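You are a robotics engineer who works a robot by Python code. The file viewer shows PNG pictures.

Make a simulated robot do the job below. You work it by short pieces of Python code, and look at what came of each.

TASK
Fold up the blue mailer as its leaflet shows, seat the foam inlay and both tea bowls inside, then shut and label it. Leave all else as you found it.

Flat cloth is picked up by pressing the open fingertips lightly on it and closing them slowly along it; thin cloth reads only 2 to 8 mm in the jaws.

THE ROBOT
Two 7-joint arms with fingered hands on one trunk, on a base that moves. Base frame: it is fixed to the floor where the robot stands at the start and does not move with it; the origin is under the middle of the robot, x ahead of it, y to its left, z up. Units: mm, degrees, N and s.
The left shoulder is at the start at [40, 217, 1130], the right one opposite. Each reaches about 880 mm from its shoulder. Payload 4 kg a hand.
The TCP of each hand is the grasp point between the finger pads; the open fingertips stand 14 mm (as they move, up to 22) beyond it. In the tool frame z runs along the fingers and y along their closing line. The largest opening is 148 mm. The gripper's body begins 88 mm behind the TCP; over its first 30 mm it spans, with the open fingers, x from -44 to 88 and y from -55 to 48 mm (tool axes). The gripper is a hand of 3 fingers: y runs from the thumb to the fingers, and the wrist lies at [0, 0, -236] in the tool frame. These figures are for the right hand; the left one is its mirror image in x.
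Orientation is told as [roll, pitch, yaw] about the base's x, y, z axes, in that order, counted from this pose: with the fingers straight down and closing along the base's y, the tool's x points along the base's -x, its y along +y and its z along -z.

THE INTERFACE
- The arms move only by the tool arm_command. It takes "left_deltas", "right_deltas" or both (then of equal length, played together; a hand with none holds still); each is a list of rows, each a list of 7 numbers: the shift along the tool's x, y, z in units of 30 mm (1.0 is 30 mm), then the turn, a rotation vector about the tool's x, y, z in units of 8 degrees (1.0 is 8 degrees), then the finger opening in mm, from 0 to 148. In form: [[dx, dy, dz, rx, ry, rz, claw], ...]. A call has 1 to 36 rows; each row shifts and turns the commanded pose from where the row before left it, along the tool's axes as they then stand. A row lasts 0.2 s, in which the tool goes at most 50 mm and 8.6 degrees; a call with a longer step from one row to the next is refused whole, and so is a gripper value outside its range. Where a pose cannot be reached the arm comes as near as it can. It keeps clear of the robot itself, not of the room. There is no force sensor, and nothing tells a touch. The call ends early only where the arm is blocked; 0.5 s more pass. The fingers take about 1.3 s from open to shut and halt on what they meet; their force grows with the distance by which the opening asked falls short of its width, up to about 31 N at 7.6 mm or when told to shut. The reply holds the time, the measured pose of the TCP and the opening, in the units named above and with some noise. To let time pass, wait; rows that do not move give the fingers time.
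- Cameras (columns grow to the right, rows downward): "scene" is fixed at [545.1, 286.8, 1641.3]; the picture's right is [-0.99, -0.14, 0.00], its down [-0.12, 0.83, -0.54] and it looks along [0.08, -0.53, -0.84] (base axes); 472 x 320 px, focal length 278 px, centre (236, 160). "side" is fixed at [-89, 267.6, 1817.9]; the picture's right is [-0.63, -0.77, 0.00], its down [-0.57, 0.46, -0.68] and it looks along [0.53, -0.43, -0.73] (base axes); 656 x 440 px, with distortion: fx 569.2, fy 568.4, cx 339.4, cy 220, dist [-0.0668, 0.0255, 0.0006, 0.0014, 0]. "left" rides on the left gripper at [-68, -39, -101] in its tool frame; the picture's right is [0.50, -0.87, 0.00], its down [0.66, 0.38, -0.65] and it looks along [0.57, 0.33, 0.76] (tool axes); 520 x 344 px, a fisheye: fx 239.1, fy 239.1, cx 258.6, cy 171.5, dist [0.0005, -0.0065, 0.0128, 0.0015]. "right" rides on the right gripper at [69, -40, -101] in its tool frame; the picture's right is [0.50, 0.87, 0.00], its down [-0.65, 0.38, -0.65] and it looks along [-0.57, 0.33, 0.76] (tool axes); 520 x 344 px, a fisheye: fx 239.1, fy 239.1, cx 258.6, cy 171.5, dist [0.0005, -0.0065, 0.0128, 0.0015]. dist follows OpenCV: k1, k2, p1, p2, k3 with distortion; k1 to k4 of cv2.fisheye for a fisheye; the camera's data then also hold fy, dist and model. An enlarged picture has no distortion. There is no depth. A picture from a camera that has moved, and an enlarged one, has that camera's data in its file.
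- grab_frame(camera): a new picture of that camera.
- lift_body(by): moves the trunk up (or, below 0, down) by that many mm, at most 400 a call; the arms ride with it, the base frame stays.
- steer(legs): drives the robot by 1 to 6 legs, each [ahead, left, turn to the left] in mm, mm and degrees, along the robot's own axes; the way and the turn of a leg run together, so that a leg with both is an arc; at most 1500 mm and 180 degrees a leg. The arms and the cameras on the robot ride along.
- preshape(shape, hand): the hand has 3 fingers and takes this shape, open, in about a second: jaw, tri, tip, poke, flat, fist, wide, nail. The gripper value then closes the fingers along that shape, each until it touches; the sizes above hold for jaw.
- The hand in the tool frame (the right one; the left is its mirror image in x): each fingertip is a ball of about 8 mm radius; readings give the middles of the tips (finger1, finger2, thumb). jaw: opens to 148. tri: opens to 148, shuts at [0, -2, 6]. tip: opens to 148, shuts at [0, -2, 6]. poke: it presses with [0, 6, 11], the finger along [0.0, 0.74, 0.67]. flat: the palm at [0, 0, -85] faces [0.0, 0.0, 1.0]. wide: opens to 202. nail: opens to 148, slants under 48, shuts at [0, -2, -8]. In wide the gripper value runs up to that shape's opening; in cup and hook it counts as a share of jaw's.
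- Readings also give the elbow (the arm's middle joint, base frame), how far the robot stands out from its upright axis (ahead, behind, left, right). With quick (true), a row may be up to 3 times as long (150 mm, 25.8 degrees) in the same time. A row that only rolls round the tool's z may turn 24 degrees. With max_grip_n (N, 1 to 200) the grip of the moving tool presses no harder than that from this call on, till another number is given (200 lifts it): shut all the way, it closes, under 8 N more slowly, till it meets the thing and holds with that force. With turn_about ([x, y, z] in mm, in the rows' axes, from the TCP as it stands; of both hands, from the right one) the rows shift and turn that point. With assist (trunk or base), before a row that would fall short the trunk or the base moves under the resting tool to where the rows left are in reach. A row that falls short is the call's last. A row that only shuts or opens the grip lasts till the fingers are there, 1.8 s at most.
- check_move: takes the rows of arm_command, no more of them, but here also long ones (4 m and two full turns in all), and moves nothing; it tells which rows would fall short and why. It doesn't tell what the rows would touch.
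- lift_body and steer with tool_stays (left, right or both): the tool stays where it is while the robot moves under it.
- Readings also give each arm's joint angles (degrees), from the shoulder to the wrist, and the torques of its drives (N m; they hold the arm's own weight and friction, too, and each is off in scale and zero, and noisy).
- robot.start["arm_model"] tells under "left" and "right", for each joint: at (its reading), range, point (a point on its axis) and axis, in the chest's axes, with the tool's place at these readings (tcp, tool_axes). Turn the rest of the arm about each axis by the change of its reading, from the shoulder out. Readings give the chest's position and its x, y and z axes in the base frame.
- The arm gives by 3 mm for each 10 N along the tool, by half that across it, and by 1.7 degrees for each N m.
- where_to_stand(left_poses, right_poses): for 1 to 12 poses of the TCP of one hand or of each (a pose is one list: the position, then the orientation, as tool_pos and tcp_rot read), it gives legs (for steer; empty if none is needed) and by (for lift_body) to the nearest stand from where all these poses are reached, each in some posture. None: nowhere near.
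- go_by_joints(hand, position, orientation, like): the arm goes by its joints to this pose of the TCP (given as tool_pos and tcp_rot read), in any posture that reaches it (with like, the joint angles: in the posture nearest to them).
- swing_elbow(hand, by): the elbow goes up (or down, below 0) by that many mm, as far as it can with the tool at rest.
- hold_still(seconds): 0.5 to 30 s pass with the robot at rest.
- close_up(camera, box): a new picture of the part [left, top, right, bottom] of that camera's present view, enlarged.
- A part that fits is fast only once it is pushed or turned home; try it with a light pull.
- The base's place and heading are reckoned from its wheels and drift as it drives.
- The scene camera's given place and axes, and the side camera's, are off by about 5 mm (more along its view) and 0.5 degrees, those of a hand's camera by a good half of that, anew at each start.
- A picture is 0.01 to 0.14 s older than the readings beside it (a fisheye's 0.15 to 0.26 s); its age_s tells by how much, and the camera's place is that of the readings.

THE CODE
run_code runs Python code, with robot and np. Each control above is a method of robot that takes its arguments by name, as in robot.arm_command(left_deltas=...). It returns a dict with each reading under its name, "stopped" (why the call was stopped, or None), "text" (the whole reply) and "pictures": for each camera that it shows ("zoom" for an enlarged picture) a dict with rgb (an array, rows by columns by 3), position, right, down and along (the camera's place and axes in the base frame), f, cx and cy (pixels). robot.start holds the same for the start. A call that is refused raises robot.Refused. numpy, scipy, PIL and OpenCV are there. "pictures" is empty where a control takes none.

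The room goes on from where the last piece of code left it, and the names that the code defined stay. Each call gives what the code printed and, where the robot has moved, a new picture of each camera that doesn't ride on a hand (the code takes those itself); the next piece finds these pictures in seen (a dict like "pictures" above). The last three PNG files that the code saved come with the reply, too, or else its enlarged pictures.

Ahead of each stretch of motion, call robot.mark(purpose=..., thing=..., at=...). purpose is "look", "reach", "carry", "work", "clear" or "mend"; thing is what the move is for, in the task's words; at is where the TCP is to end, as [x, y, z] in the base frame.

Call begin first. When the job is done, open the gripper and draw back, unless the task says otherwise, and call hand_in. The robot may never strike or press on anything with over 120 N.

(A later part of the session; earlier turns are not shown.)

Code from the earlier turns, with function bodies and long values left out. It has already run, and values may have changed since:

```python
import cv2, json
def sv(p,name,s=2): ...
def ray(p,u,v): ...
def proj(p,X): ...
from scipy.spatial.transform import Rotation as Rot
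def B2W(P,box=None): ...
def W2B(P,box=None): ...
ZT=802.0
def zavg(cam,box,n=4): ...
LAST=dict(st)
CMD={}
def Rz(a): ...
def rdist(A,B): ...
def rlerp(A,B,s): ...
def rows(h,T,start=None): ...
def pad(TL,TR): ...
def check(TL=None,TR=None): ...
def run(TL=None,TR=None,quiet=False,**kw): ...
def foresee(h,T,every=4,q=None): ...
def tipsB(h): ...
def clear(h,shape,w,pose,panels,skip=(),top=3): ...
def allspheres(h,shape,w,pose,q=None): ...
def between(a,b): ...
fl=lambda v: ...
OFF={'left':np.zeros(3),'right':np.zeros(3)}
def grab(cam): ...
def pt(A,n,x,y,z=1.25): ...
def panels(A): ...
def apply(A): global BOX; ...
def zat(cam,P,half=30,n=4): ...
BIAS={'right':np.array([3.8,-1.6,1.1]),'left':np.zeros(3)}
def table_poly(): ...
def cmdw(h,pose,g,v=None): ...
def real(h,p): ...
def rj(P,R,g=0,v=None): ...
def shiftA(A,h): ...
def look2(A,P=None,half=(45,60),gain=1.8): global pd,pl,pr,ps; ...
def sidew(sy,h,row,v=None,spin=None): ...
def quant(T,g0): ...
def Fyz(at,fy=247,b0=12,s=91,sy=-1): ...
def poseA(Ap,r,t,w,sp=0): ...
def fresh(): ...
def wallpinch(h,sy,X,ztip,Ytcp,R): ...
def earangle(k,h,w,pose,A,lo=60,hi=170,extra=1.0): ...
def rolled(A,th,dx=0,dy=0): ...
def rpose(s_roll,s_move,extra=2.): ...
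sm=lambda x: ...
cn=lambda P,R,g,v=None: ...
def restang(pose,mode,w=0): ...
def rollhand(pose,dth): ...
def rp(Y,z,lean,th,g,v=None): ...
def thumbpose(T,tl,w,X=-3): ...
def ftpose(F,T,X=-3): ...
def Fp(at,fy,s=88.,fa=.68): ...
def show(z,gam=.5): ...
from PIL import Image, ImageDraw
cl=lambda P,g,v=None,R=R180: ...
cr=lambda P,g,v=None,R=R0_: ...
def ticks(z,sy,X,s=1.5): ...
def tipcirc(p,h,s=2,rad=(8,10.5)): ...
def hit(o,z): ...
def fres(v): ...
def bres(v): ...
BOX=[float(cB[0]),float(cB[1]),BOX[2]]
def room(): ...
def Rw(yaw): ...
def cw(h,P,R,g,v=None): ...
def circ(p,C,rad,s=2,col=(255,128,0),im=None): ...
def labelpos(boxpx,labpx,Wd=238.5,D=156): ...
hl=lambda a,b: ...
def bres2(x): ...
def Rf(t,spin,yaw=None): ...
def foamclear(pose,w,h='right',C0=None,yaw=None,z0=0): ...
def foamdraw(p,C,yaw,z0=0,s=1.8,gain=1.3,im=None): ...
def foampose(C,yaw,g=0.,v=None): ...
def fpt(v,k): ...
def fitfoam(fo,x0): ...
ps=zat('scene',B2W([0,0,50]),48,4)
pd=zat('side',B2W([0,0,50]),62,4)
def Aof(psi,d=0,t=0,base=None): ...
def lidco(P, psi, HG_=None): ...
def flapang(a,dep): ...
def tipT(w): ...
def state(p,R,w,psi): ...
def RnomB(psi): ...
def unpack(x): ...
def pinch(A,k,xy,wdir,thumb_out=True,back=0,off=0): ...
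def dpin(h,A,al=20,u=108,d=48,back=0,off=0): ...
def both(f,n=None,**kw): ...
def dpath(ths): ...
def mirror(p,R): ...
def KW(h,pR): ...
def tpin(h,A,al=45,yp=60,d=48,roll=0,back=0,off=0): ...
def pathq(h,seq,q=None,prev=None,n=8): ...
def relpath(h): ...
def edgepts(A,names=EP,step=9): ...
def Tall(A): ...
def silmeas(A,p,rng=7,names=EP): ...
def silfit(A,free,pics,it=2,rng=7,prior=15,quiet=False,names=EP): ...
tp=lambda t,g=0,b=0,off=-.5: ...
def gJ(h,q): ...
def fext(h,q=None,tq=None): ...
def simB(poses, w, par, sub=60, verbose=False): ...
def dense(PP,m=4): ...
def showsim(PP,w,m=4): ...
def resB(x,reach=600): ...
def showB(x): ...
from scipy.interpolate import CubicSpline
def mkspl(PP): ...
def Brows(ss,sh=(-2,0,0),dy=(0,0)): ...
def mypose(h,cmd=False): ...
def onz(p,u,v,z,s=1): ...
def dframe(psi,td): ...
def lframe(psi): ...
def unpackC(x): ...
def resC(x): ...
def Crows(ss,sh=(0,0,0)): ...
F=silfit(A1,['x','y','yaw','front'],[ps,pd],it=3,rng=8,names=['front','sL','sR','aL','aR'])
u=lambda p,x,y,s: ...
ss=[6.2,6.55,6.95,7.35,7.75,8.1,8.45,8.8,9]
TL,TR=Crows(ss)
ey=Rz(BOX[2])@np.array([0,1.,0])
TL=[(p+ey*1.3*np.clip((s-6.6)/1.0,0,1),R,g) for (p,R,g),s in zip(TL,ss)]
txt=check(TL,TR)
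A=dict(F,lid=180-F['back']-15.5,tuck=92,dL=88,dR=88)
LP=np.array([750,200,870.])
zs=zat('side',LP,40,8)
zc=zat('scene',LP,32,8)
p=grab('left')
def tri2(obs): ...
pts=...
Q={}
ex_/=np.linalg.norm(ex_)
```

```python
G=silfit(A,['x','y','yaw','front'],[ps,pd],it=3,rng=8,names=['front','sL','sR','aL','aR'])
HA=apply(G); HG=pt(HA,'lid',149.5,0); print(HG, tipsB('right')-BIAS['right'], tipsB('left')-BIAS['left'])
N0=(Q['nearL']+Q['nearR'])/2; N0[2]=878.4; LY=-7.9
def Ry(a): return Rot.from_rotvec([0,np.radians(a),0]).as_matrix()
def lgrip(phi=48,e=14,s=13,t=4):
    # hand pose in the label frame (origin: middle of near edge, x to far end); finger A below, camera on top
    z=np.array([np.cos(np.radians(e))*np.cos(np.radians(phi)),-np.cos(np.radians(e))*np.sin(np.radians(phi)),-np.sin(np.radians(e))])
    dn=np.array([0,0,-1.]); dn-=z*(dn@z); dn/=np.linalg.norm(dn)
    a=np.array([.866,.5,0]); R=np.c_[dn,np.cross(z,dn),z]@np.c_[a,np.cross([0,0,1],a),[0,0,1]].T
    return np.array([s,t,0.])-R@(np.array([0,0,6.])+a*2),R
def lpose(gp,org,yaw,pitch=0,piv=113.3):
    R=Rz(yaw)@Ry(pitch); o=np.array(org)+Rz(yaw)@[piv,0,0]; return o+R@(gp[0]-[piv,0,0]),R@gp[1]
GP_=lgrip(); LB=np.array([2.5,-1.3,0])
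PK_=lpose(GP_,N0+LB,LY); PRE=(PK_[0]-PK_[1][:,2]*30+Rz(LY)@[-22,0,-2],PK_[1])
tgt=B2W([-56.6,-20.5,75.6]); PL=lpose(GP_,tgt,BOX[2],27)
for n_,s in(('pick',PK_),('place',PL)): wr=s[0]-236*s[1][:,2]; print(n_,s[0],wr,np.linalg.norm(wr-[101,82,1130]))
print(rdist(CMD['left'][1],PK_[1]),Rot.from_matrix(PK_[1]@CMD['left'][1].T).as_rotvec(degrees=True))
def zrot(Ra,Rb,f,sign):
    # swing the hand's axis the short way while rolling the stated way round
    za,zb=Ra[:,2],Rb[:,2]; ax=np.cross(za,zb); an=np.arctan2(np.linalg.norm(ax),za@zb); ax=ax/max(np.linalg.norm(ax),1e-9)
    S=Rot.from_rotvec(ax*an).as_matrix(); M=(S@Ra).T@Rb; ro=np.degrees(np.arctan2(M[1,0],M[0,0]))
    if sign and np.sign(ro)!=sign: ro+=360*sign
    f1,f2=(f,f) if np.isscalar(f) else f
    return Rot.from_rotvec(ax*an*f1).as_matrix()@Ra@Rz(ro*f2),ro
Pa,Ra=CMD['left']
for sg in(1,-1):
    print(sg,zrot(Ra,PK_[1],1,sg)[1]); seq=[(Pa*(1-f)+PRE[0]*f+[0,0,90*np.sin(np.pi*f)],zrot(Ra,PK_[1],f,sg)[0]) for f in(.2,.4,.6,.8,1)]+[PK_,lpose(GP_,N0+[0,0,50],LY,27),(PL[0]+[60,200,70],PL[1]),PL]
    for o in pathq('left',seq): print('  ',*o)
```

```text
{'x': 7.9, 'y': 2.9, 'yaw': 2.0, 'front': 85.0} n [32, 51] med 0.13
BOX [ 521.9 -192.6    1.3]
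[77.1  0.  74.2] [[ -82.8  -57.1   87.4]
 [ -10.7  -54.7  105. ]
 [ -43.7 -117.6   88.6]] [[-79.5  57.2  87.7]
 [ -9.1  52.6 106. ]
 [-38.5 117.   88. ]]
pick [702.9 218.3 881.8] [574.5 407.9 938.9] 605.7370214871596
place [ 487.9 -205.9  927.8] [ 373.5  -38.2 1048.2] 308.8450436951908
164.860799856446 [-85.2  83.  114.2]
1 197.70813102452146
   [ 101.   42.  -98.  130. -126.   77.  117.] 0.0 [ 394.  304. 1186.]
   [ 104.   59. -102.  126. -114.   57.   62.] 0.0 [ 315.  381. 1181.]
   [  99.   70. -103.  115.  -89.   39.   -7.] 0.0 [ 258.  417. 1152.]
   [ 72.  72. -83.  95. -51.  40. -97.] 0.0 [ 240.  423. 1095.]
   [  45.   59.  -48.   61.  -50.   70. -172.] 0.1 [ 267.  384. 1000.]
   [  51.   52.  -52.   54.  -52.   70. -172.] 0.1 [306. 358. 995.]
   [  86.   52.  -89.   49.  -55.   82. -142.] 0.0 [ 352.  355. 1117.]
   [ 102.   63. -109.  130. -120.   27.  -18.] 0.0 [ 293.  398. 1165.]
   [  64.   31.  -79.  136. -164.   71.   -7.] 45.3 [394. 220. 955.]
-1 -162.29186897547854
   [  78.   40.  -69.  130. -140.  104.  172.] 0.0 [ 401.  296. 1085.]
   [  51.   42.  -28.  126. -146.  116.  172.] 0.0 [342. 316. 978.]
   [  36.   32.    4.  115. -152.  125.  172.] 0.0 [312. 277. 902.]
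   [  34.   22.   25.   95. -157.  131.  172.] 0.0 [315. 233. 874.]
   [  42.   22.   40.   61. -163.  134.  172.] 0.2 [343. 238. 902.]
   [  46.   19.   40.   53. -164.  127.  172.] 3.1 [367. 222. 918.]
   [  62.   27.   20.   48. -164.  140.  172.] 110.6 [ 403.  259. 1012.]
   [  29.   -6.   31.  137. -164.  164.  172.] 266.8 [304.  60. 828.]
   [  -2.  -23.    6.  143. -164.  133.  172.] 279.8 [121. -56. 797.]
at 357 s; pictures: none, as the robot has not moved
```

```python
def lgrip(phi=48,e=14,s=13,t=4,fa=30):
    z=np.array([np.cos(np.radians(e))*np.cos(np.radians(phi)),-np.cos(np.radians(e))*np.sin(np.radians(phi)),-np.sin(np.radians(e))])
    dn=np.array([0,0,-1.]); dn-=z*(dn@z); dn/=np.linalg.norm(dn)
    a=np.array([np.cos(np.radians(fa)),np.sin(np.radians(fa)),0]); R=np.c_[dn,np.cross(z,dn),z]@np.c_[a,np.cross([0,0,1],a),[0,0,1]].T
    sg=1 if (fa-30)%120==0 else -1
    return np.array([s,t,0.])-R@(np.array([0,0,6.])+a*2*sg),R
HC=Aof(0,88,86,HA); RM=room()
Rup=(CMD['right'][0]+[0,-120,150],CMD['right'][1])
for fa in(30,90,150,-90):
  for phi in(48,):
    g=lgrip(phi,14,fa=fa); pk=lpose(g,N0+LB,LY); pre=(pk[0]-pk[1][:,2]*30+Rz(LY)@[-22,0,-2],pk[1]); pl_=lpose(g,tgt,BOX[2],27)
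    ro=zrot(Ra,pk[1],1,1)[1]
    if ro>250: continue
    seq=[(Pa*(1-f)+pre[0]*f+[0,0,90*np.sin(np.pi*f)],zrot(Ra,pk[1],f,1)[0]) for f in(.2,.4,.6,.8,1)]+[pk,lpose(g,N0+[0,0,50],LY,27),(pl_[0]+[60,200,70],pl_[1]),(pl_[0]+[0,0,40],pl_[1]),pl_]
    print(fa,phi,'roll',round(ro),'cam pick',W2B(pk[0]+pk[1]@[-74,-43,-108]).round(),'place',clear('left','jaw',16,pl_,panels(HC),top=2),clear('left','jaw',26,pk,{k:v for k,v in RM.items() if k!='label'},top=2))
    print('   ',robot.check_move(left_deltas=rows('left',[s+(30,) for s in seq]),right_deltas=rows('right',[Rup+(69,)]*len(seq)))['text'][:400])
    o=pathq('left',seq); print('   ',*o[5],*o[-1])
```

```text
30 48 roll 198 cam pick [144. 477. 189.] place [(26.6, 'At', 'lid'), (27.1, 'Am', 'tuck')] [(1.3, 'Bt', 'disp0'), (1.3, 'Bt', 'disp4')]
    left hand would fall short: row 9, 10 (row 9: joint 5 at its end (1 is at the shoulder); short by 27.0 mm and 0.0 degrees; another posture of the arm reaches the last pose; with assist the robot looks for a place from which the rows are in reach)
left fingertips at the last pose, as now bent (base frame): [[527.0, -189.0, 929.0], [466.0, -202.0, 891.0], [480.0, -238.0, 953.0]]
right fingertips at 
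    [  51.   52.  -52.   54.  -52.   70. -172.] 0.1 [306. 358. 995.] [  74.   32.  -83.  136. -164.   73.    0.] 33.7 [ 415.  230. 1004.]
90 48 roll 138 cam pick [201. 527. 144.] place [(25.1, 'Bt', 'lid'), (36.6, 'Bm', 'tuck')] [(-4.3, 'Bt', 'disp4'), (5.3, 'Bt', 'disp0')]
    left hand would fall short: row 9, 10 (row 9: joint 5 at its end (1 is at the shoulder); short by 34.0 mm and 0.0 degrees; another posture of the arm reaches the last pose; with assist the robot looks for a place from which the rows are in reach)
left fingertips at the last pose, as now bent (base frame): [[500.0, -181.0, 893.0], [451.0, -230.0, 917.0], [513.0, -216.0, 955.0]]
right fingertips at 
    [  55.   54.  -64.   53.  -41.   68. -116.] 0.1 [ 309.  362. 1010.] [  73.   33.  -82.  136. -164.   73.   58.] 32.1 [ 415.  230. 1003.]
150 48 roll 78 cam pick [190. 544.  65.] place [(26.6, 'Bt', 'lid'), (27.1, 'Bm', 'tuck')] [(1.3, 'Tt', 'disp0'), (1.3, 'Tt', 'disp4')]
    left hand would fall short: row 9, 10 (row 9: joint 5 at its end (1 is at the shoulder); short by 28.0 mm and 0.0 degrees; another posture of the arm reaches the last pose; with assist the robot looks for a place from which the rows are in reach)
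left fingertips at the last pose, as now bent (base frame): [[466.0, -203.0, 892.0], [479.0, -238.0, 954.0], [527.0, -188.0, 929.0]]
right fingertips at 
    [ 55.  54. -63.  53. -41.  67. -56.] 0.1 [ 309.  363. 1011.] [  74.   32.  -83.  136. -164.   73.  120.] 33.5 [ 415.  231. 1005.]
at 357 s; pictures: scene, side
```

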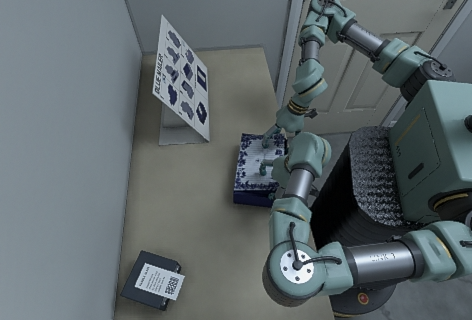

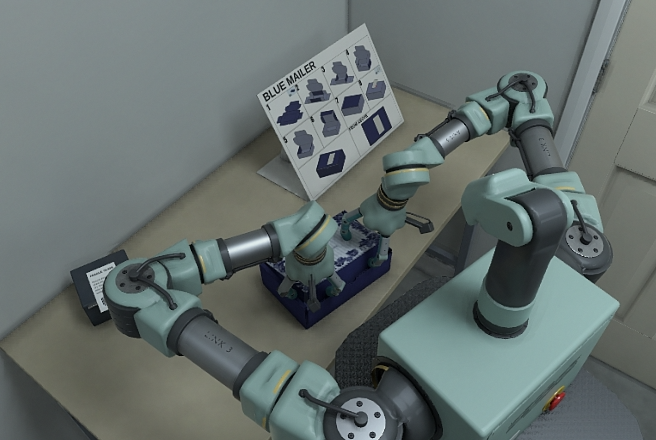

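```python
def trial(phi,e,pitch,fa=150,t=4,show_=True):
    g=lgrip(phi,e,fa=fa,t=t); pk=lpose(g,N0+LB,LY); pre=(pk[0]-pk[1][:,2]*30+Rz(LY)@[-22,0,-2],pk[1]); pl_=lpose(g,tgt,BOX[2],pitch)
    seq=[(Pa*(1-f)+pre[0]*f+[0,0,90*np.sin(np.pi*f)],zrot(Ra,pk[1],f,1)[0]) for f in(.2,.4,.6,.8,1)]+[pk,lpose(g,N0+[0,0,50],LY,pitch),(pl_[0]+[60,200,70],pl_[1]),(pl_[0]+[0,0,40],pl_[1]),pl_,(pl_[0]-pl_[1][:,2]*40+[-10,0,0],pl_[1])]
    tx=robot.check_move(left_deltas=rows('left',[s+(30,) for s in seq]),right_deltas=rows('right',[Rup+(69,)]*len(seq)))['text'].split('\n')[0][:150]
    o=pathq('left',seq); wr=pk[0]-236*pk[1][:,2]
    print(phi,e,pitch,round(np.linalg.norm(wr-[101,82,1130])),tx,'|',o[5][0],o[-2][0],o[-2][1])
for phi,e,pitch in((55,14,27),(60,14,27),(60,25,27),(65,25,27),(55,30,27),(60,30,20),(55,20,40),(48,14,45),(55,40,15),(65,35,20)): trial(phi,e,pitch)
```

```text
55 14 27 633 every row is in reach | [ 61.  47. -67.  37. -48.  87. -67.] [  59.   32.  -75.  133. -164.   63.  108.] 0.2
60 14 27 652 left hand would fall short: row 6, 7 (row 6: the arm is stretched; short by 12.0 mm and 0.0 degrees; another posture of the arm reaches the last pose; | [ 67.  38. -71.  13. -58. 109. -82.] [  68.   35.  -86.  130. -160.   46.  117.] 0.0
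60 25 27 638 left hand would fall short: row 7 (row 7: the arm is stretched; short by 44.0 mm and 13.0 degrees; another posture of the arm reaches the last pose; w | [ 69.  46. -75.  33. -58.  92. -65.] [  87.   32. -102.  126. -143.   38.  121.] 0.0
65 25 27 656 left hand would fall short: row 6, 7 (row 6: the arm is stretched; short by 22.0 mm and 0.0 degrees; another posture of the arm reaches the last pose; | [ 73.  38. -78.  14. -66. 110. -80.] [ 116.   16. -142.  123.  -40.  -23.   63.] 0.0
55 30 27 614 left hand would fall short: row 7 (row 7: the arm is stretched; short by 15.0 mm and 4.0 degrees; another posture of the arm reaches the last pose; wi | [ 69.  52. -76.  49. -58.  76. -48.] [  67.  -23. -145.    2.  -75.  164.  -67.] 298.2
60 30 20 632 left hand would fall short: row 7 (row 7: the arm is stretched; short by 17.0 mm and 5.0 degrees; another posture of the arm reaches the last pose; wi | [ 72.  47. -78.  38. -61.  88. -59.] [  82.   31.  -96.  128. -145.   49.  110.] 0.0
55 20 40 625 left hand would fall short: row 7 (row 7: the arm is stretched; short by 46.0 mm and 16.0 degrees; another posture of the arm reaches the last pose; w | [ 64.  50. -70.  43. -51.  81. -60.] [  86.   32.  -95.  123. -130.   43.  119.] 0.0
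48 14 45 606 left hand would fall short: row 7 (row 7: the arm is stretched; short by 16.0 mm and 6.0 degrees; another posture of the arm reaches the last pose; wi | [ 55.  54. -63.  53. -41.  67. -56.] [  99.   28. -108.  126. -144.   41.  148.] 0.0
55 40 15 606 every row is in reach | [ 76.  52. -82.  54. -67.  74. -38.] [  85.   26.  -96.  127. -145.   62.  108.] 0.0
65 35 20 643 left hand would fall short: row 7 (row 7: the arm is stretched; short by 61.0 mm and 15.0 degrees; another posture of the arm reaches the last pose; w | [ 76.  42. -83.  27. -67.  99. -67.] [ 122.    8. -147.  123.  -42.  -22.   66.] 0.1
at 357 s; pictures: scene, side
```

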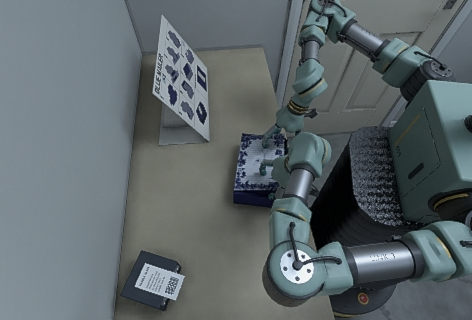

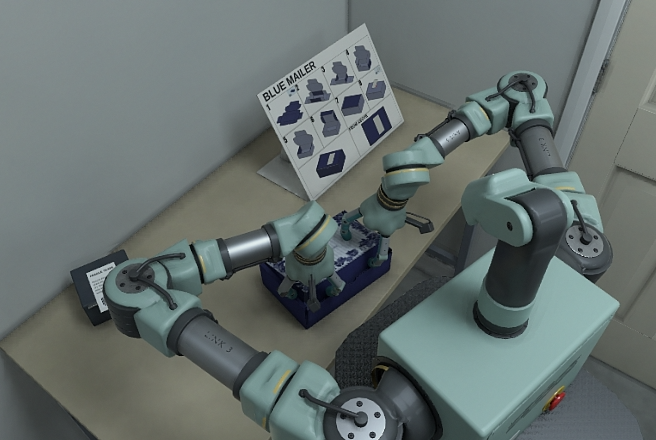

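```python
print({k:v for k,v in LAST.items() if 'joint' not in k and k not in('text',) and 'finger' not in k})
pS=zavg('scene',[236,0,472,320],4); print(pS['rgb'].shape)
im=Image.fromarray(show(pS,.6)).resize((pS['rgb'].shape[1]*3,pS['rgb'].shape[0]*3),Image.LANCZOS); d=ImageDraw.Draw(im)
for x in range(200,501,50):
    q=(proj(pS,np.array([[x,y,ZT] for y in range(-600,401,50)]))+.5)*3-.5; d.line([tuple(a) for a in q],fill=(255,120,0)); d.text(tuple(q[14]),str(x),fill=(255,0,0))
for y in range(-600,401,100):
    q=(proj(pS,np.array([[x,y,ZT] for x in range(200,501,50)]))+.5)*3-.5; d.line([tuple(a) for a in q],fill=(0,160,0)); d.text(tuple(q[-1]),str(y),fill=(255,0,0))
im.save('a.png')
```

```text
{'stopped': None, 't': 356.6, 'left_tool_pos': [478.2, -117.9, 901.3], 'left_tcp_rot': [7.5, 13.8, 177.6], 'left_width': 69.2, 'left_shape': 'jaw', 'left_elbow': [452.5, 195.1, 1150.2], 'right_tool_pos': [478.9, -273.3, 901.3], 'right_tcp_rot': [7.3, -13.7, 2.4], 'right_width': 67.4, 'right_shape': 'jaw', 'right_elbow': [387.3, -575.5, 1172.7], 'trunk travel left (down, up)': [-303.0, 202.0], 'robot x, y, heading': [61.4, -135.0, -0.1], 'stands out': [472.0, 276.0, 388.0, 514.0], 'chest position': [69.7, -134.4, 1134.7], 'chest axes': [[1.0, -0.0014, -0.0043], [0.0014, 1.0, 0.0005], [0.0043, -0.0006, 1.0]], 'pictures': {'scene': {'position': array([ 545.1,  286.8, 1641.3]), 'right': array([-1. , -0.1,  0. ]), 'down': array([-0.1,  0.8, -0.5]), 'along': array([ 0.1, -0.5, -0.8]), 'f': 278.3, 'cx': 236.0, 'cy': 160.0, 'age_s': 0.041, 'rgb': array([[[125, 136, 145],
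        [125, 136, 145],
        [126, 137, 146],
        ...,
        [ 96, 120, 125],
        [ 93, 117, 121],
        [ 90, 112, 116]],

       [[125, 136, 145],
        [126, 137, 146],
        [125, 136, 145],
        ...,
        [ 79, 100, 104],
        [ 78,  99, 102],
        [ 77,  97, 100]],

       [[124, 136, 145],
        [126, 137, 146],
        [124, 135, 143],
        ...,
        [ 48,  64,  69],
        [ 39,  55,  58],
        [ 32,  46,  50]],

       ...,

       [[130, 143, 151],
        [132, 144, 152],
        [131, 143, 151],
        ...,
        [ 97, 107, 120],
        [ 99, 109, 122],
        [102, 112, 125]],

       [[130, 144, 151],
        [132, 145, 152],
        [132, 144, 151],
        ...,
        [ 90, 100, 112],
        [ 92, 102, 114],
        [ 94, 104, 116]],

       [[130, 145, 151],
        [131, 144, 151],
        [131, 143, 150],
        ...,
        [ 80,  91, 100],
        [ 83,  93, 103],
        [ 86,  96, 107]]], shape=(320, 472, 3), dtype=uint8)}, 'right': {'position': array([ 315.4, -442.4, 1112.1]), 'right': array([-0.5,  0.9,  0. ]), 'down': array([0.7, 0.4, 0.7]), 'along': array([ 0.6,  0.3, -0.8]), 'f': 239.1, 'cx': 258.6, 'cy': 171.5, 'fy': 239.1, 'dist': array([ 0., -0.,  0.,  0.]), 'model': 'fisheye', 'age_s': 0.202, 'rgb': array([[[0, 0, 1],
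        [0, 1, 1],
        [0, 0, 0],
        ...,
        [1, 1, 1],
        [0, 0, 0],
        [0, 0, 0]],

       [[1, 2, 2],
        [0, 0, 0],
        [0, 0, 0],
        ...,
        [0, 0, 0],
        [0, 0, 0],
        [0, 0, 1]],

       [[0, 0, 0],
        [0, 0, 0],
        [1, 0, 1],
        ...,
        [1, 1, 1],
        [0, 0, 0],
        [0, 0, 0]],

       ...,

       [[2, 3, 2],
        [0, 0, 0],
        [0, 0, 0],
        ...,
        [1, 1, 1],
        [0, 0, 0],
        [0, 0, 0]],

       [[1, 1, 0],
        [1, 0, 0],
        [0, 0, 0],
        ...,
        [0, 0, 0],
        [0, 0, 0],
        [0, 1, 1]],

       [[1, 0, 0],
        [2, 1, 1],
        [1, 0, 0],
        ...,
        [0, 0, 0],
        [0, 0, 0],
        [0, 0, 0]]], shape=(344, 520, 3), dtype=uint8)}, 'left': {'position': array([ 513.1, -121.3, 1078.3]), 'right': array([-0.5, -0.9, -0. ]), 'down': array([-0.7,  0.4,  0.7]), 'along': array([-0.6,  0.3, -0.8]), 'f': 239.1, 'cx': 258.6, 'cy': 171.5, 'fy': 239.1, 'dist': array([ 0., -0.,  0.,  0.]), 'model': 'fisheye', 'age_s': 0.187, 'rgb': array([[[1, 0, 0],
        [0, 0, 0],
        [0, 1, 1],
        ...,
        [0, 1, 0],
        [0, 1, 0],
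        [1, 2, 2]],

       [[0, 0, 0],
        [0, 0, 0],
        [0, 2, 1],
        ...,
        [0, 0, 0],
        [0, 0, 0],
        [0, 0, 0]],

       [[1, 1, 1],
        [0, 0, 0],
        [0, 0, 0],
        ...,
        [1, 1, 0],
        [1, 1, 1],
        [0, 0, 1]],

       ...,

       [[0, 0, 0],
        [1, 1, 1],
        [1, 1, 1],
        ...,
        [0, 0, 0],
        [0, 0, 0],
        [2, 0, 2]],

       [[1, 0, 0],
        [1, 0, 0],
        [0, 0, 0],
        ...,
        [0, 0, 0],
        [0, 0, 0],
        [1, 0, 1]],

       [[0, 0, 0],
        [0, 0, 0],
        [0, 0, 0],
        ...,
        [0, 1, 0],
        [1, 1, 1],
        [0, 0, 0]]], shape=(344, 520, 3), dtype=uint8)}, 'side': {'position': array([ -89. ,  267.6, 1817.9]), 'right': array([-0.6, -0.8,  0. ]), 'down': array([-0.6,  0.5, -0.7]), 'along': array([ 0.5, -0.4, -0.7]), 'f': 569.2, 'cx': 339.4, 'cy': 220.0, 'fy': 568.4, 'dist': array([-0.1,  0. ,  0. ,  0. ,  0. ]), 'model': 'radial', 'age_s': 0.072, 'rgb': array([[[133, 142, 143],
        [131, 141, 142],
        [131, 141, 143],
        ...,
        [142, 147, 139],
        [143, 148, 141],
        [142, 147, 141]],

       [[133, 143, 143],
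        [131, 141, 142],
        [133, 143, 144],
        ...,
        [142, 148, 139],
        [141, 147, 138],
        [141, 147, 139]],

       [[132, 142, 142],
        [131, 141, 141],
        [132, 142, 143],
        ...,
        [142, 148, 138],
        [141, 147, 138],
        [142, 148, 139]],

       ...,

       [[ 87,  93,  94],
        [ 87,  94,  94],
        [ 85,  92,  92],
        ...,
        [ 77,  83,  83],
        [ 77,  84,  83],
        [ 77,  83,  83]],

       [[ 87,  93,  94],
        [ 86,  92,  93],
        [ 85,  92,  92],
        ...,
        [ 77,  84,  83],
        [ 78,  85,  85],
        [ 77,  83,  82]],

       [[ 87,  94,  94],
        [ 87,  94,  94],
        [ 86,  93,  93],
        ...,
        [ 77,  84,  83],
        [ 77,  84,  83],
        [ 78,  85,  83]]], shape=(440, 656, 3), dtype=uint8)}}, 'arm_model': {'left': {'at': [102.79, 1.56, -91.12, 88.75, -112.27, 108.72, -37.86], 'range': [[-66.0, 170.0], [-23.0, 147.0], [-147.0, 147.0], [2.0, 144.0], [-164.0, 164.0], [-164.0, 164.0], [-172.0, 172.0]], 'point': [[35.5, 148.7, 0.7], [35.5, 218.9, 0.5], [142.2, 221.9, 25.2], [392.1, 198.9, 82.4], [426.0, 111.6, 88.7], [435.9, -77.0, 87.5], [436.3, -77.2, 32.5]], 'axis': [[0.0, -1.0, 0.002], [-0.2253, 0.002, 0.9743], [-0.9739, -0.0277, -0.2251], [0.2247, 0.0176, -0.9743], [-0.0522, 0.9986, 0.006], [0.6799, 0.5334, 0.5033], [-0.0071, 0.0032, 1.0]], 'slides': [False, False, False, False, False, False, False], 'tcp': [437.5, -77.7, -148.1], 'tool_axes': [[-1.0, -0.0004, -0.0071], [-0.0004, 1.0, -0.0032], [0.0071, -0.0032, -1.0]]}, 'right': {'at': [-16.56, 128.7, 9.26, 114.9, -81.06, 78.43, 95.08], 'range': [[-66.0, 170.0], [-23.0, 147.0], [-147.0, 147.0], [2.0, 144.0], [-164.0, 164.0], [-164.0, 164.0], [-172.0, 172.0]], 'point': [[35.5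, -144.1, 1.3], [35.5, -214.3, 1.4], [54.7, -299.6, 67.3], [129.2, -495.8, 216.4], [219.1, -478.6, 195.6], [373.4, -399.4, 120.8], [373.8, -399.5, 65.8]], 'axis': [[0.0, -1.0, 0.002], [-0.9596, 0.0006, 0.2813], [0.1759, -0.7792, 0.6016], [0.0622, 0.6187, 0.7832], [0.817, 0.4191, -0.396], [-0.0733, 0.8613, -0.5028], [0.0069, -0.0025, -1.0]], 'slides': [False, False, False, False, False, False, False], 'tcp': [375.1, -400.0, -114.9], 'tool_axes': [[-1.0, -0.0001, -0.0069], [-0.0001, 1.0, -0.0025], [0.0069, -0.0025, -1.0]]}}, 'taken': ''}
(320, 472, 3)
at 357 s; pictures: a.png
```

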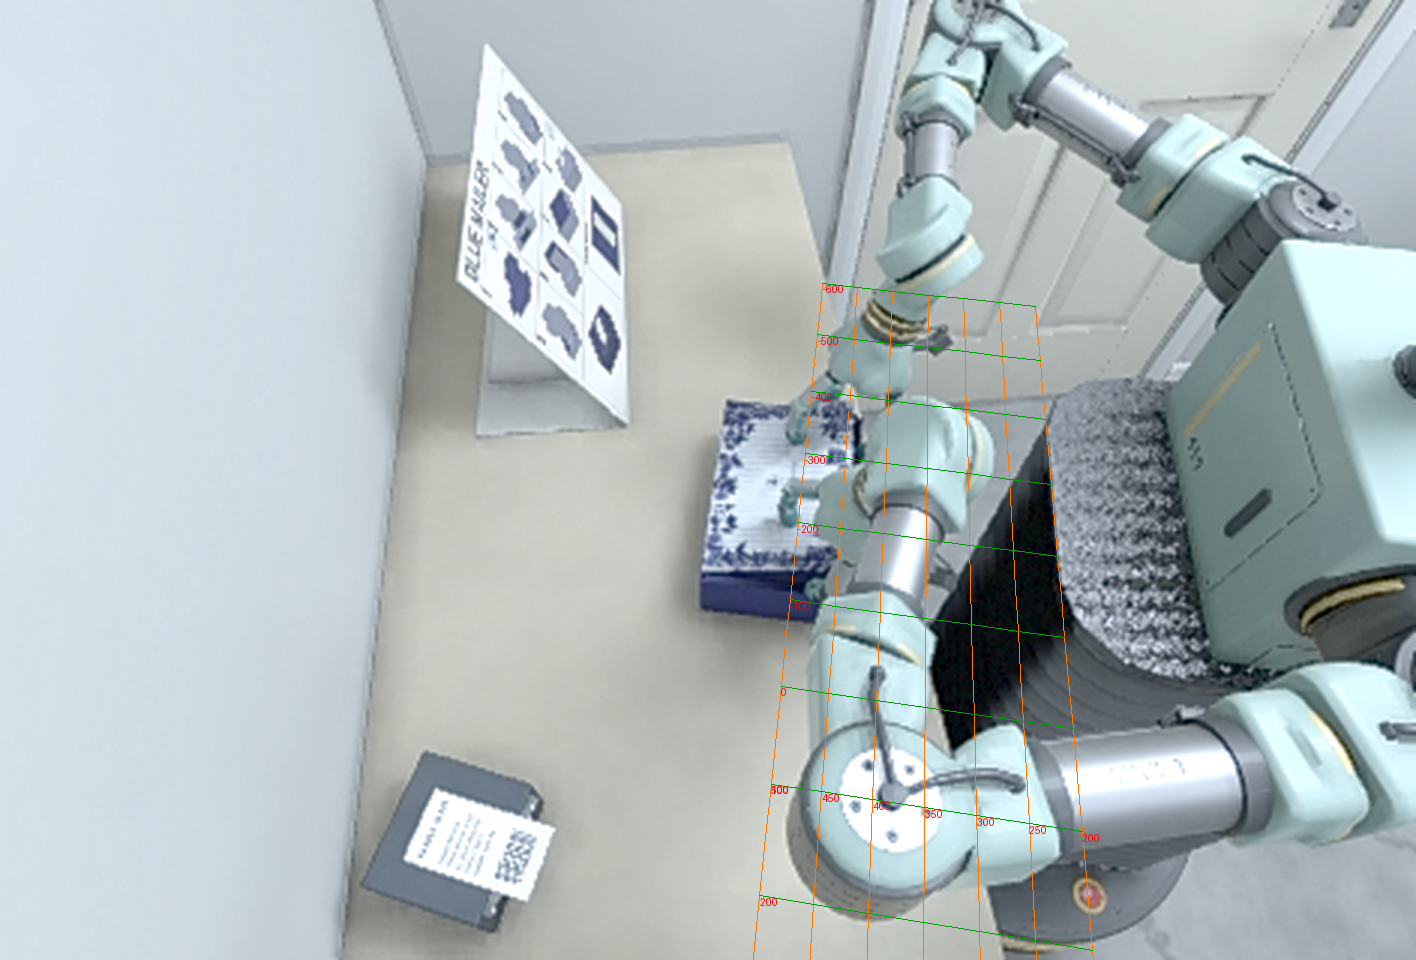

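```python
def rect(p,org,yaw,z,xr=(-8,122),yr=(-38,38),k=10):
    xs=np.arange(xr[0],xr[1],1/k); ys=np.arange(yr[1],yr[0],-1/k); X,Y=np.meshgrid(xs,ys); P=np.c_[X.ravel(),Y.ravel(),np.zeros(X.size)]@Rz(yaw).T+[org[0],org[1],z]
    q=proj(p,P).astype(np.float32); return cv2.remap(p['rgb'],q[:,0].reshape(X.shape),q[:,1].reshape(X.shape),cv2.INTER_CUBIC)
zc=zat('scene',LP,27,12); zs=zat('side',LP+[0,20,0],36,12)
a=rect(zc,N0,LY,879.3); b=rect(zs,N0,LY,879.3)
def enh(a):
    g=a.astype(float).mean(2); m=np.percentile(g,90); return np.clip((g-m*.88)/(m*.16)*255,0,255).astype(np.uint8)
sv(np.vstack([enh(a),enh(b)]),'a.png',1)
for im,nm in((a,'scene'),(b,'side')):
    g=im.astype(float).mean(2); out=[]
    for s in range(4,113,9):
        c=g[:,(s+8)*10-10:(s+8)*10+10].mean(1); d=np.diff(c); i=np.argmax(d[40:120])+40; j=np.argmin(d[640:720])+640; out.append((s,round(38-i/10,1),round(38-j/10,1)))
    print(nm,[(x,float(y),float(z)) for x,y,z in out])
```

```text
scene [(4, 29.8, -29.8), (13, 29.9, -29.8), (22, 29.8, -29.9), (31, 29.8, -29.9), (40, 29.7, -29.9), (49, 29.7, -30.0), (58, 29.8, -30.0), (67, 29.7, -30.0), (76, 29.7, -30.0), (85, 29.7, -30.1), (94, 29.6, -30.0), (103, 29.6, -30.1), (112, 29.6, -30.0)]
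side [(4, 30.4, -28.7), (13, 30.4, -33.9), (22, 30.4, -26.0), (31, 30.4, -28.6), (40, 30.3, -29.9), (49, 30.3, -27.8), (58, 30.3, -28.0), (67, 30.3, -32.1), (76, 30.3, -26.2), (85, 30.2, -27.4), (94, 30.2, -26.8), (103, 30.2, -29.7), (112, 30.2, -29.7)]
at 357 s; pictures: a.png
```

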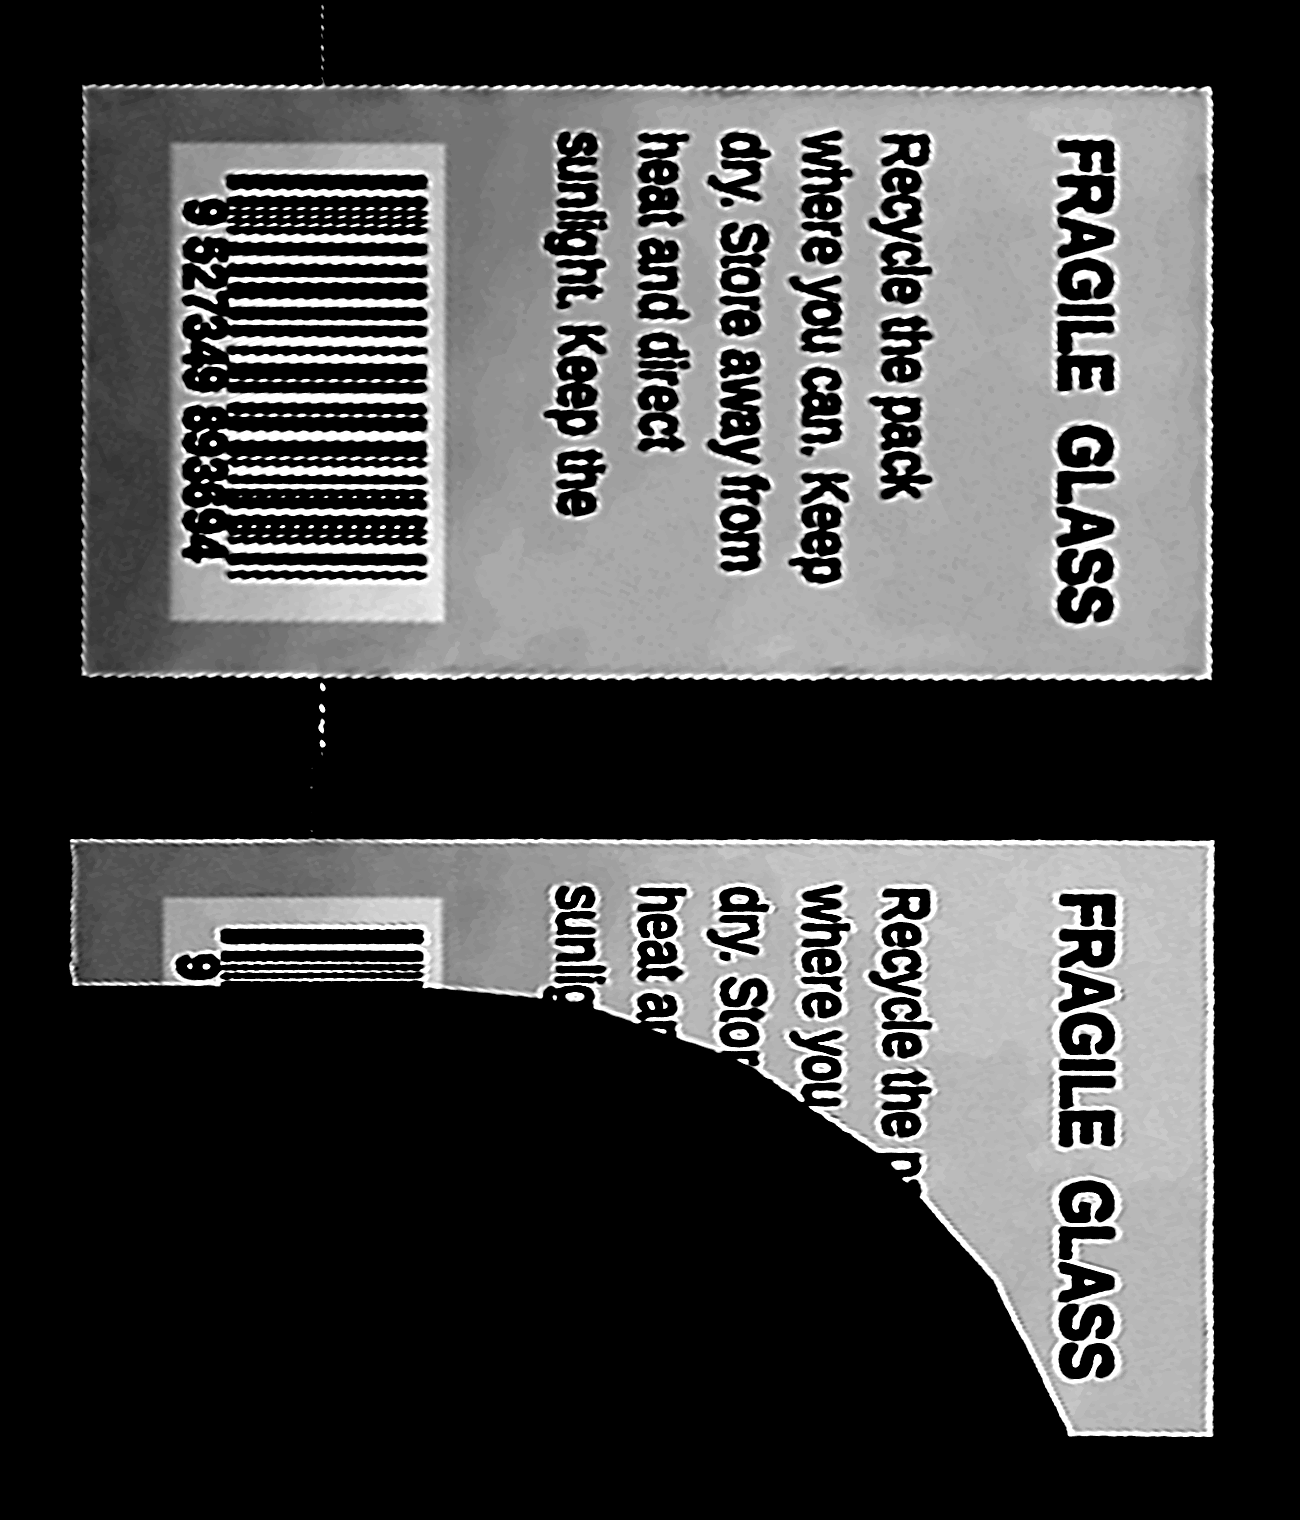

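```python
LAST.pop('pictures',None); LAST.pop('arm_model',None)
def trial2(phi,e,db,fa=150,t=6):
    db=np.array([db[0],db[1],0.]); g=lgrip(phi,e,fa=fa,t=t); pk=lpose(g,N0+LB,LY); pre=(pk[0]-pk[1][:,2]*30+Rz(LY)@[-22,0,-2],pk[1])
    P=lambda X,z,pitch:(lambda s:(s[0]-lpose((np.array([13.,t,0]),g[1]),tgt,BOX[2],pitch)[0]+B2W([X,-20.5+t,z]),s[1]))(lpose(g,tgt,BOX[2],pitch))
    seq=[((Pa+db)*(1-f)+pre[0]*f+[0,0,90*np.sin(np.pi*f)],zrot(Ra,pk[1],f,1)[0]) for f in(.2,.4,.6,.8,1)]+[pk,lpose(g,N0+[0,0,60],LY,27),P(30,230,20),P(10,170,10),P(-33,125,27),P(-42,105,12),P(-42,105,0),P(-80,110,0)]
    o=pathq('left',[(p-db,R) for p,R in seq]); wr=[s[0]-236*s[1][:,2] for s in seq]
    print(phi,e,db[:2],'reach',[round(np.linalg.norm(w-db-[101,82,1130])) for w in wr[5:]],'wrist x',round(min(w[0] for w in wr[7:])-db[0]))
    for i in(5,6,9,11,12): print('     ',i,*o[i],clear('left','jaw',10,seq[i],panels(HC),top=1) if i>8 else '')
for a in((65,12,(-20,130)),(72,12,(-20,150)),(65,12,(-20,170))): trial2(*a)
```

```text
65 12 [-20. 130.] reach [633, 641, 442, 422, 412, 401, 399, 370] wrist x 358
      5 [ 62.  35. -62.  36. -57.  87. -64.] 0.1 [389. 273. 999.] 
      6 [ 81.  33. -74.  30. -66. 101. -35.] 0.0 [ 424.  259. 1090.] 
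      9 [  65.   15.  -84.  113. -160.   44.  114.] 0.1 [434. 152. 988.] [(13.7, 'cam', 'aL')]
      11 [  19.   -3.  -42.  116. -164.   63.   30.] 13.7 [245.  46. 799.] [(-10.6, 'Bm', 'lid')]
      12 [  10.   -7.  -38.  122. -164.   70.   26.] 24.4 [237.  66. 794.] [(4.9, 'cam', 'aL')]
72 12 [-20. 150.] reach [654, 662, 468, 450, 439, 428, 424, 394] wrist x 384
      5 [ 69.  24. -68.  12. -64. 108. -81.] 4.4 [ 438.  191. 1024.] 
      6 [ 84.  26. -87.  14. -55. 114. -54.] 46.1 [ 460.  169. 1098.] 
      9 [  99.    4. -127.  107.  -32.  -31.   54.] 0.1 [ 470.   88. 1176.] [(5.5, 'cam', 'aL')]
      11 [  97.   -2. -136.  110.  -24.  -57.   36.] 0.0 [ 470.   53. 1160.] [(-10.6, 'Bm', 'lid')]
      12 [  97.   -3. -135.  117.  -17.  -64.   32.] 0.1 [ 469.   44. 1160.] [(4.0, 'cam', 'aL')]
65 12 [-20. 170.] reach [620, 628, 462, 443, 433, 423, 421, 394] wrist x 358
      5 [ 59.  35. -59.  46. -57.  78. -57.] 0.1 [383. 272. 987.] 
      6 [ 79.  34. -72.  41. -65.  91. -25.] 0.0 [ 420.  264. 1081.] 
      9 [  62.    9.  -80.  108. -160.   48.  108.] 0.2 [430. 109. 968.] [(13.7, 'cam', 'aL')]
      11 [  30.   -3.  -52.  111. -164.   64.   59.] 48.9 [342.  89. 855.] [(-10.6, 'Bm', 'lid')]
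      12 [  14.  -10.  -45.  117. -164.   67.   35.] 49.0 [257.  46. 804.] [(4.9, 'cam', 'aL')]
at 357 s; pictures: none, as the robot has not moved
```

```python
def hpose(P,yaw,phi,e,beta,fa=150):
    g=lgrip(phi,e,0,0,fa); R=Rz(yaw)@Ry(beta); return np.array(P)+R@g[0],R@g[1]
PP_=N0+LB+Rz(LY)@[13,5,0]
def chk(seq):
    tx=robot.check_move(left_deltas=rows('left',[s+(30,) for s in seq]),right_deltas=rows('right',[Rup+(69,)]*len(seq)))['text'].split('\n')[0]
    return 'ok' if tx.startswith('every') else tx[27:95]
for phi,e in((45,10),(50,10),(55,10),(50,25)):
    for bp in(0,20):
        pk=hpose(PP_,LY,phi,e,bp); pre=(pk[0]-pk[1][:,2]*30+Rz(LY)@[-22,0,-2],pk[1])
        s0=[(Pa*(1-f)+pre[0]*f+[0,0,90*np.sin(np.pi*f)],zrot(Ra,pk[1],f,1)[0]) for f in(.2,.4,.6,.8,1)]+[pk,hpose(PP_+[5,0,55],LY,phi,e,bp+8),hpose(PP_+[-20,-20,130],LY,phi,e,bp+10)]
        print(phi,e,'pick',bp,round(np.linalg.norm(pk[0]-236*pk[1][:,2]-[101,82,1130])),chk(s0))
    for b in(15,25,35,45):
        s1=s0+[hpose(B2W([60,200,230]),0,phi,e,b),hpose(B2W([20,-15,190]),1,phi,e,b),hpose(B2W([-33,-15,123]),1,phi,e,b),hpose(B2W([-43,-15,105]),1,phi,e,b),hpose(B2W([-72,5,118]),1,phi,e,b)]
        print('      place',b,chk(s1),clear('left','jaw',12,s1[-2],panels(HC),top=1))
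```

```text
45 10 pick 0 600 ok
45 10 pick 20 601 ok
      place 15  row 10, 11, 12, 13 (row 10: joint 5 at its end (1 is at the shoulde [(0.6, 'Bm', 'front')]
      place 25  row 10, 11, 12, 13 (row 10: joint 5 at its end (1 is at the shoulde [(8.5, 'Bm', 'front')]
      place 35  row 11, 12, 13 (row 11: joint 5 at its end (1 is at the shoulder);  [(12.7, 'Bt', 'lid')]
      place 45 ok [(14.2, 'Bt', 'lid')]
50 10 pick 0 620 ok
50 10 pick 20 622 ok
      place 15  row 10, 11, 12, 13 (row 10: joint 5 at its end (1 is at the shoulde [(-1.6, 'Bm', 'front')]
      place 25  row 11, 12, 13 (row 11: joint 5 at its end (1 is at the shoulder);  [(5.5, 'cam', 'aL')]
      place 35  row 11, 12, 13 (row 11: joint 5 at its end (1 is at the shoulder);  [(10.1, 'cam', 'aL')]
      place 45 ok [(14.1, 'Bt', 'lid')]
55 10 pick 0 639 ok
55 10 pick 20 643 ok
      place 15 ok [(-3.0, 'Bm', 'front')]
      place 25  row 11, 12, 13 (row 11: joint 5 at its end (1 is at the shoulder);  [(1.1, 'cam', 'aL')]
      place 35 ok [(3.8, 'cam', 'aL')]
      place 45 ok [(6.8, 'cam', 'aL')]
50 25 pick 0 602 ok
50 25 pick 20 626 ok
      place 15  row 11, 12, 13 (row 11: joint 5 at its end (1 is at the shoulder);  [(11.8, 'Bt', 'lid')]
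      place 25 ok [(13.0, 'Bt', 'lid')]
      place 35 ok [(14.5, 'Bt', 'lid')]
      place 45 ok [(16.1, 'Bt', 'lid')]
at 357 s; pictures: scene, side
```

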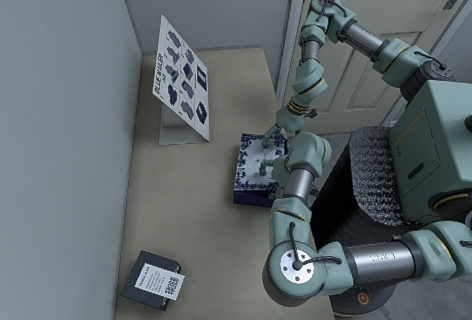

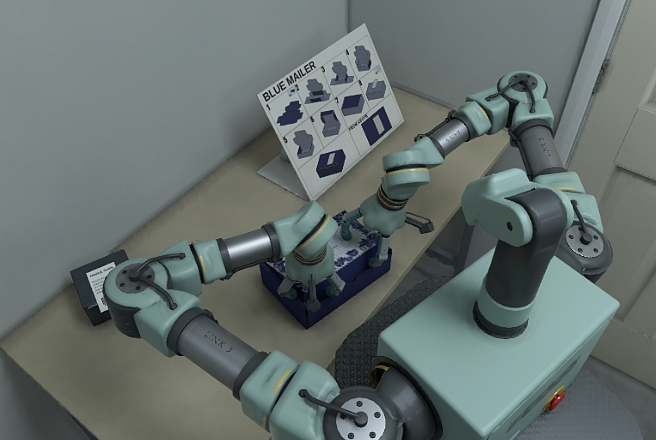

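```python
PHI,EL,FA,BP=50,8,30,14
PK_=hpose(PP_,LY,PHI,EL,BP,FA); PRE=(PK_[0]-PK_[1][:,2]*24+Rz(LY)@[-22,0,0],PK_[1])
# right: roll on the lid fingertip down to flush
pr0,Rr0=CMD['right']; tB=np.array([-42.5*.866,42.5/2,6.]); c0=W2B(real('right',pr0)+Rr0@tB); print('lid tip',c0)
v=c0-HG; rho=np.hypot(v[0],v[2]); u0=np.sqrt(rho**2-8.3**2); ps0=np.degrees(np.arctan2(v[2],-v[0])-np.arcsin(8.3/rho)); print(u0,ps0)
hd=Rr0@[-.866,.5,0]; hd[2]=0; hd/=np.linalg.norm(hd); zt=-(np.array([0,0,1.])*np.cos(np.radians(9))+hd*np.sin(np.radians(9)))
ax=np.cross(Rr0[:,2],zt); Rr1=Rot.from_rotvec(ax/np.linalg.norm(ax)*np.arcsin(np.linalg.norm(ax))).as_matrix()@Rr0
TR=[]; yl,ul=c0[1],u0; Rp=Rr0; pp=ps0
for f,g_ in zip((.03,.11,.24,.39,.55,.7,.83,.93,1),(.08,.22,.4,.58,.74,.87,.95,1,1)):
    ps_=ps0+(-4.2-ps0)*f; R=rlerp(Rr0,Rr1,g_); B_=Rz(-BOX[2]); dR=(lframe(max(ps_,-1))@B_@R)@(lframe(max(pp,-1))@B_@Rp).T; yl+=8*dR[0,2]; ul+=8*dR[1,2]; Rp,pp=R,ps_
    Lf=lframe(ps_); c=HG*[1,0,1]+Lf[0]*yl+Lf[1]*ul+Lf[2]*8.3; TR.append(cmdw('right',(B2W(c)-R@tB,R),69))
    print(round(ps_,1),W2B(real('right',TR[-1][0])+tipT(69)@R.T).round(0).tolist(),clear('right','jaw',69,(real('right',TR[-1][0]),R),panels(Aof(max(ps_,-1),88,88,HA)),skip=[('B',['lid'])],top=1))
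# left: lift off, then one arc to the label
Pa,Ra=CMD['left']; n=30; s=sm(np.linspace(0,1,n+1))[1:] if False else None
tt=np.linspace(0,1,n+1)[1:]; ease=lambda t,a=.12:(lambda t:np.where(t<a,t*t/(2*a),np.where(t>1-a,1-a-(1-t)**2/(2*a),t-a/2))/(1-a))(np.clip(t,0,1))
Pe=PRE[0]-OFF['left']; cs=CubicSpline([0,.12,.3,.55,.8,1],[Pa,Pa+[-7,10,36],Pa+[0,95,90],np.array([555,140,1000]),Pe+[-32,8,38],Pe],bc_type=((1,np.array([-40,50,200.])),(1,np.zeros(3))))
TL=[(cs(t),zrot(Ra,PK_[1],(float(ease((t-.1)/.9)),float(ease((t-.06)/.94))),1)[0],69 if t<.4 else max(36,69-(t-.4)*110)) for t in tt]; TL=quant(TL,69)
print('max step',max(rdist(a[1],b[1]) for a,b in zip([CMD['left']]+TL[:-1],TL)),max(np.linalg.norm(a[0]-b[0]) for a,b in zip(TL[:-1],TL[1:])))
print(check(TL,TR)); RM=room()
print([clear('left','jaw',t[2],(real('left',t[0]),t[1]),panels(Aof(14,88,90,HA)),top=1)[0] for t in TL[:6]]); print(min(clear('left','jaw',t[2],t[:2],RM,top=1)[0] for t in TL))
a_,b_=pad(TL,TR); print(min(between(allspheres('left','jaw',69,x[:2]),allspheres('right','jaw',69,y[:2])) for x,y in zip(a_,b_)))
foresee('left',TL,5); foresee('right',TR,4)
```

```text
lid tip [-11.2 -55.1 104.2]
92.93385536555729 13.625677911178286
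13.1 [[-44.0, -119.0, 89.0], [-83.0, -57.0, 88.0], [-11.0, -55.0, 103.0]] [(0.8, 'At', 'tuck')]
11.7 [[-45.0, -119.0, 90.0], [-84.0, -57.0, 90.0], [-11.0, -55.0, 101.0]] [(2.5, 'At', 'tuck')]
9.3 [[-46.0, -119.0, 91.0], [-85.0, -57.0, 91.0], [-11.0, -54.0, 97.0]] [(3.5, 'Tt', 'dR')]
6.7 [[-46.0, -119.0, 92.0], [-85.0, -57.0, 91.0], [-12.0, -54.0, 93.0]] [(3.8, 'Tt', 'dR')]
3.8 [[-46.0, -119.0, 92.0], [-85.0, -56.0, 91.0], [-12.0, -54.0, 88.0]] [(6.1, 'Tt', 'dR')]
1.1 [[-46.0, -118.0, 91.0], [-85.0, -56.0, 91.0], [-11.0, -54.0, 84.0]] [(7.4, 'Tt', 'aR')]
-1.2 [[-45.0, -118.0, 89.0], [-84.0, -56.0, 89.0], [-11.0, -54.0, 81.0]] [(5.9, 'Tt', 'aR')]
-3.0 [[-45.0, -118.0, 88.0], [-84.0, -56.0, 88.0], [-11.0, -53.0, 78.0]] [(4.5, 'Tt', 'aR')]
-4.2 [[-45.0, -118.0, 86.0], [-84.0, -56.0, 86.0], [-11.0, -53.0, 76.0]] [(2.6, 'Tt', 'aR')]
max step 8.079803951442642 24.963022770867543
every row is in reach
left fingertips at the last pose, as now bent (base frame): [[710.0, 254.0, 899.0], [660.0, 245.0, 846.0], [650.0, 215.0, 912.0]]
right fingertips at the last pose, as now bent (base frame): [[441.0, -252.0, 888.0], [515.0, -248.0, 878.0], [482.0, -312.0, 888.0]]
[(1.3, 'Bt', 'tuck'), (5.7, 'Bt', 'tuck'), (10.8, 'Bt', 'lid'), (18.0, 'Bt', 'lid'), (26.4, 'Bt', 'lid'), (34.2, 'Bt', 'lid')]
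(8.4, 'Bt', 'label')
(86.5, 'Am', 'Bm')
0 [  94.   22.  -94.  125. -133.   98.  161.] 0.2 [ 455.  194. 1155.]
5 [ 102.   31.  -93.  131. -125.   93.  141.] 0.0 [ 428.  245. 1201.]
10 [ 107.   57.  -95.  134. -114.   75.   87.] 0.1 [ 322.  373. 1199.]
15 [104.  74. -98. 118. -92.  60.  13.] 0.1 [ 233.  427. 1161.]
20 [ 86.  75. -92.  91. -60.  56. -71.] 0.0 [ 229.  429. 1124.]
25 [  65.   65.  -76.   64.  -43.   69. -142.] 0.0 [ 274.  402. 1063.]
29 [  58.   58.  -69.   54.  -42.   75. -168.] 0.1 [ 295.  380. 1031.]
0 [  99.   42. -103.  131. -126.   88.  152.] 0.0 [ 392. -573. 1176.]
4 [ 101.   34. -105.  118. -113.   95.  139.] 0.0 [ 419. -530. 1191.]
8 [ 101.   30. -107.  112. -109.   99.  134.] 0.0 [ 430. -509. 1190.]
at 357 s; pictures: scene, side
```

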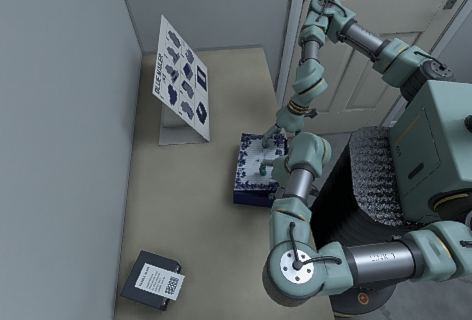

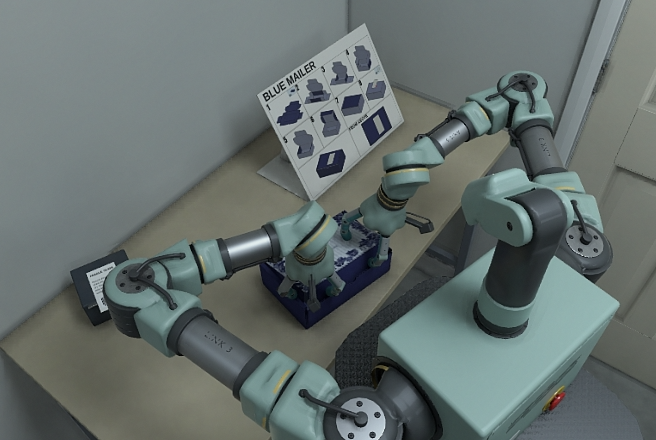

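```python
e9=ease(np.linspace(0,1,len(TR)+1)[1:],.2); cs=CubicSpline([0,.45,1],[Pa,Pa+[-7,10,34],Pa+[-2,70,78]])
TL=[(cs(t),zrot(Ra,PK_[1],(0.08*max(0,t-.3)/.7,.14*max(0,t-.2)/.8),1)[0],69) for t in e9]
print([clear('left','jaw',t[2],(real('left',t[0]),t[1]),panels(Aof(14,88,90,HA)),top=1)[0] for t in TL]); print(min(between(allspheres('left','jaw',69,x[:2]),allspheres('right','jaw',69,y[:2])) for x,y in zip(TL,TR)))
txt=check(TL,TR); assert txt.startswith('every'),txt
robot.mark(purpose='work',thing='lid of the mailer, pressed shut',at=fl(TR[-1][0]))
r=run(TL,TR); print(fext('right'),tipsB('right')-BIAS['right'])
look2(Aof(-1,88,86,HA),P=[0,0,70],half=(50,65))
```

```text
[(-0.6, 'Bt', 'tuck'), (3.5, 'Tt', 'dL'), (7.7, 'Tt', 'dL'), (13.8, 'Bt', 'lid'), (19.5, 'Bt', 'lid'), (26.4, 'Bt', 'lid'), (36.7, 'Bt', 'lid'), (51.4, 'Bt', 'lid'), (57.3, 'Bt', 'lid')]
(83.3, 'Am', 'Bm')
left box [-43.5 147.5 177.5] err [-1.2  0.2  0.4] [-0.3 -0.3 -0.1] w 69.3 q [ 103.   38.  -90.  133. -122.   93.  129.] tq [15.1, -0.65, 6.16, -1.55, -0.06, 0.06, -0.03]
right box [-43.8 -77.7  92.7] err [ 0.2 -0.5  3.7] [ 0.2 -0.4 -0.1] w 68.7 q [ 101.   31. -106.  113. -110.   99.  135.] tq [14.13, 0.59, 4.59, 0.27, 0.12, 0.34, 0.04]
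t 359.1 stopped None
[1.1 0.9 5.4] [[ -84.3  -56.4   90.2]
 [ -12.9  -55.5   81.5]
 [ -44.5 -117.    90. ]]
at 359 s; pictures: scene, side, a.png, b.png, c.png
```

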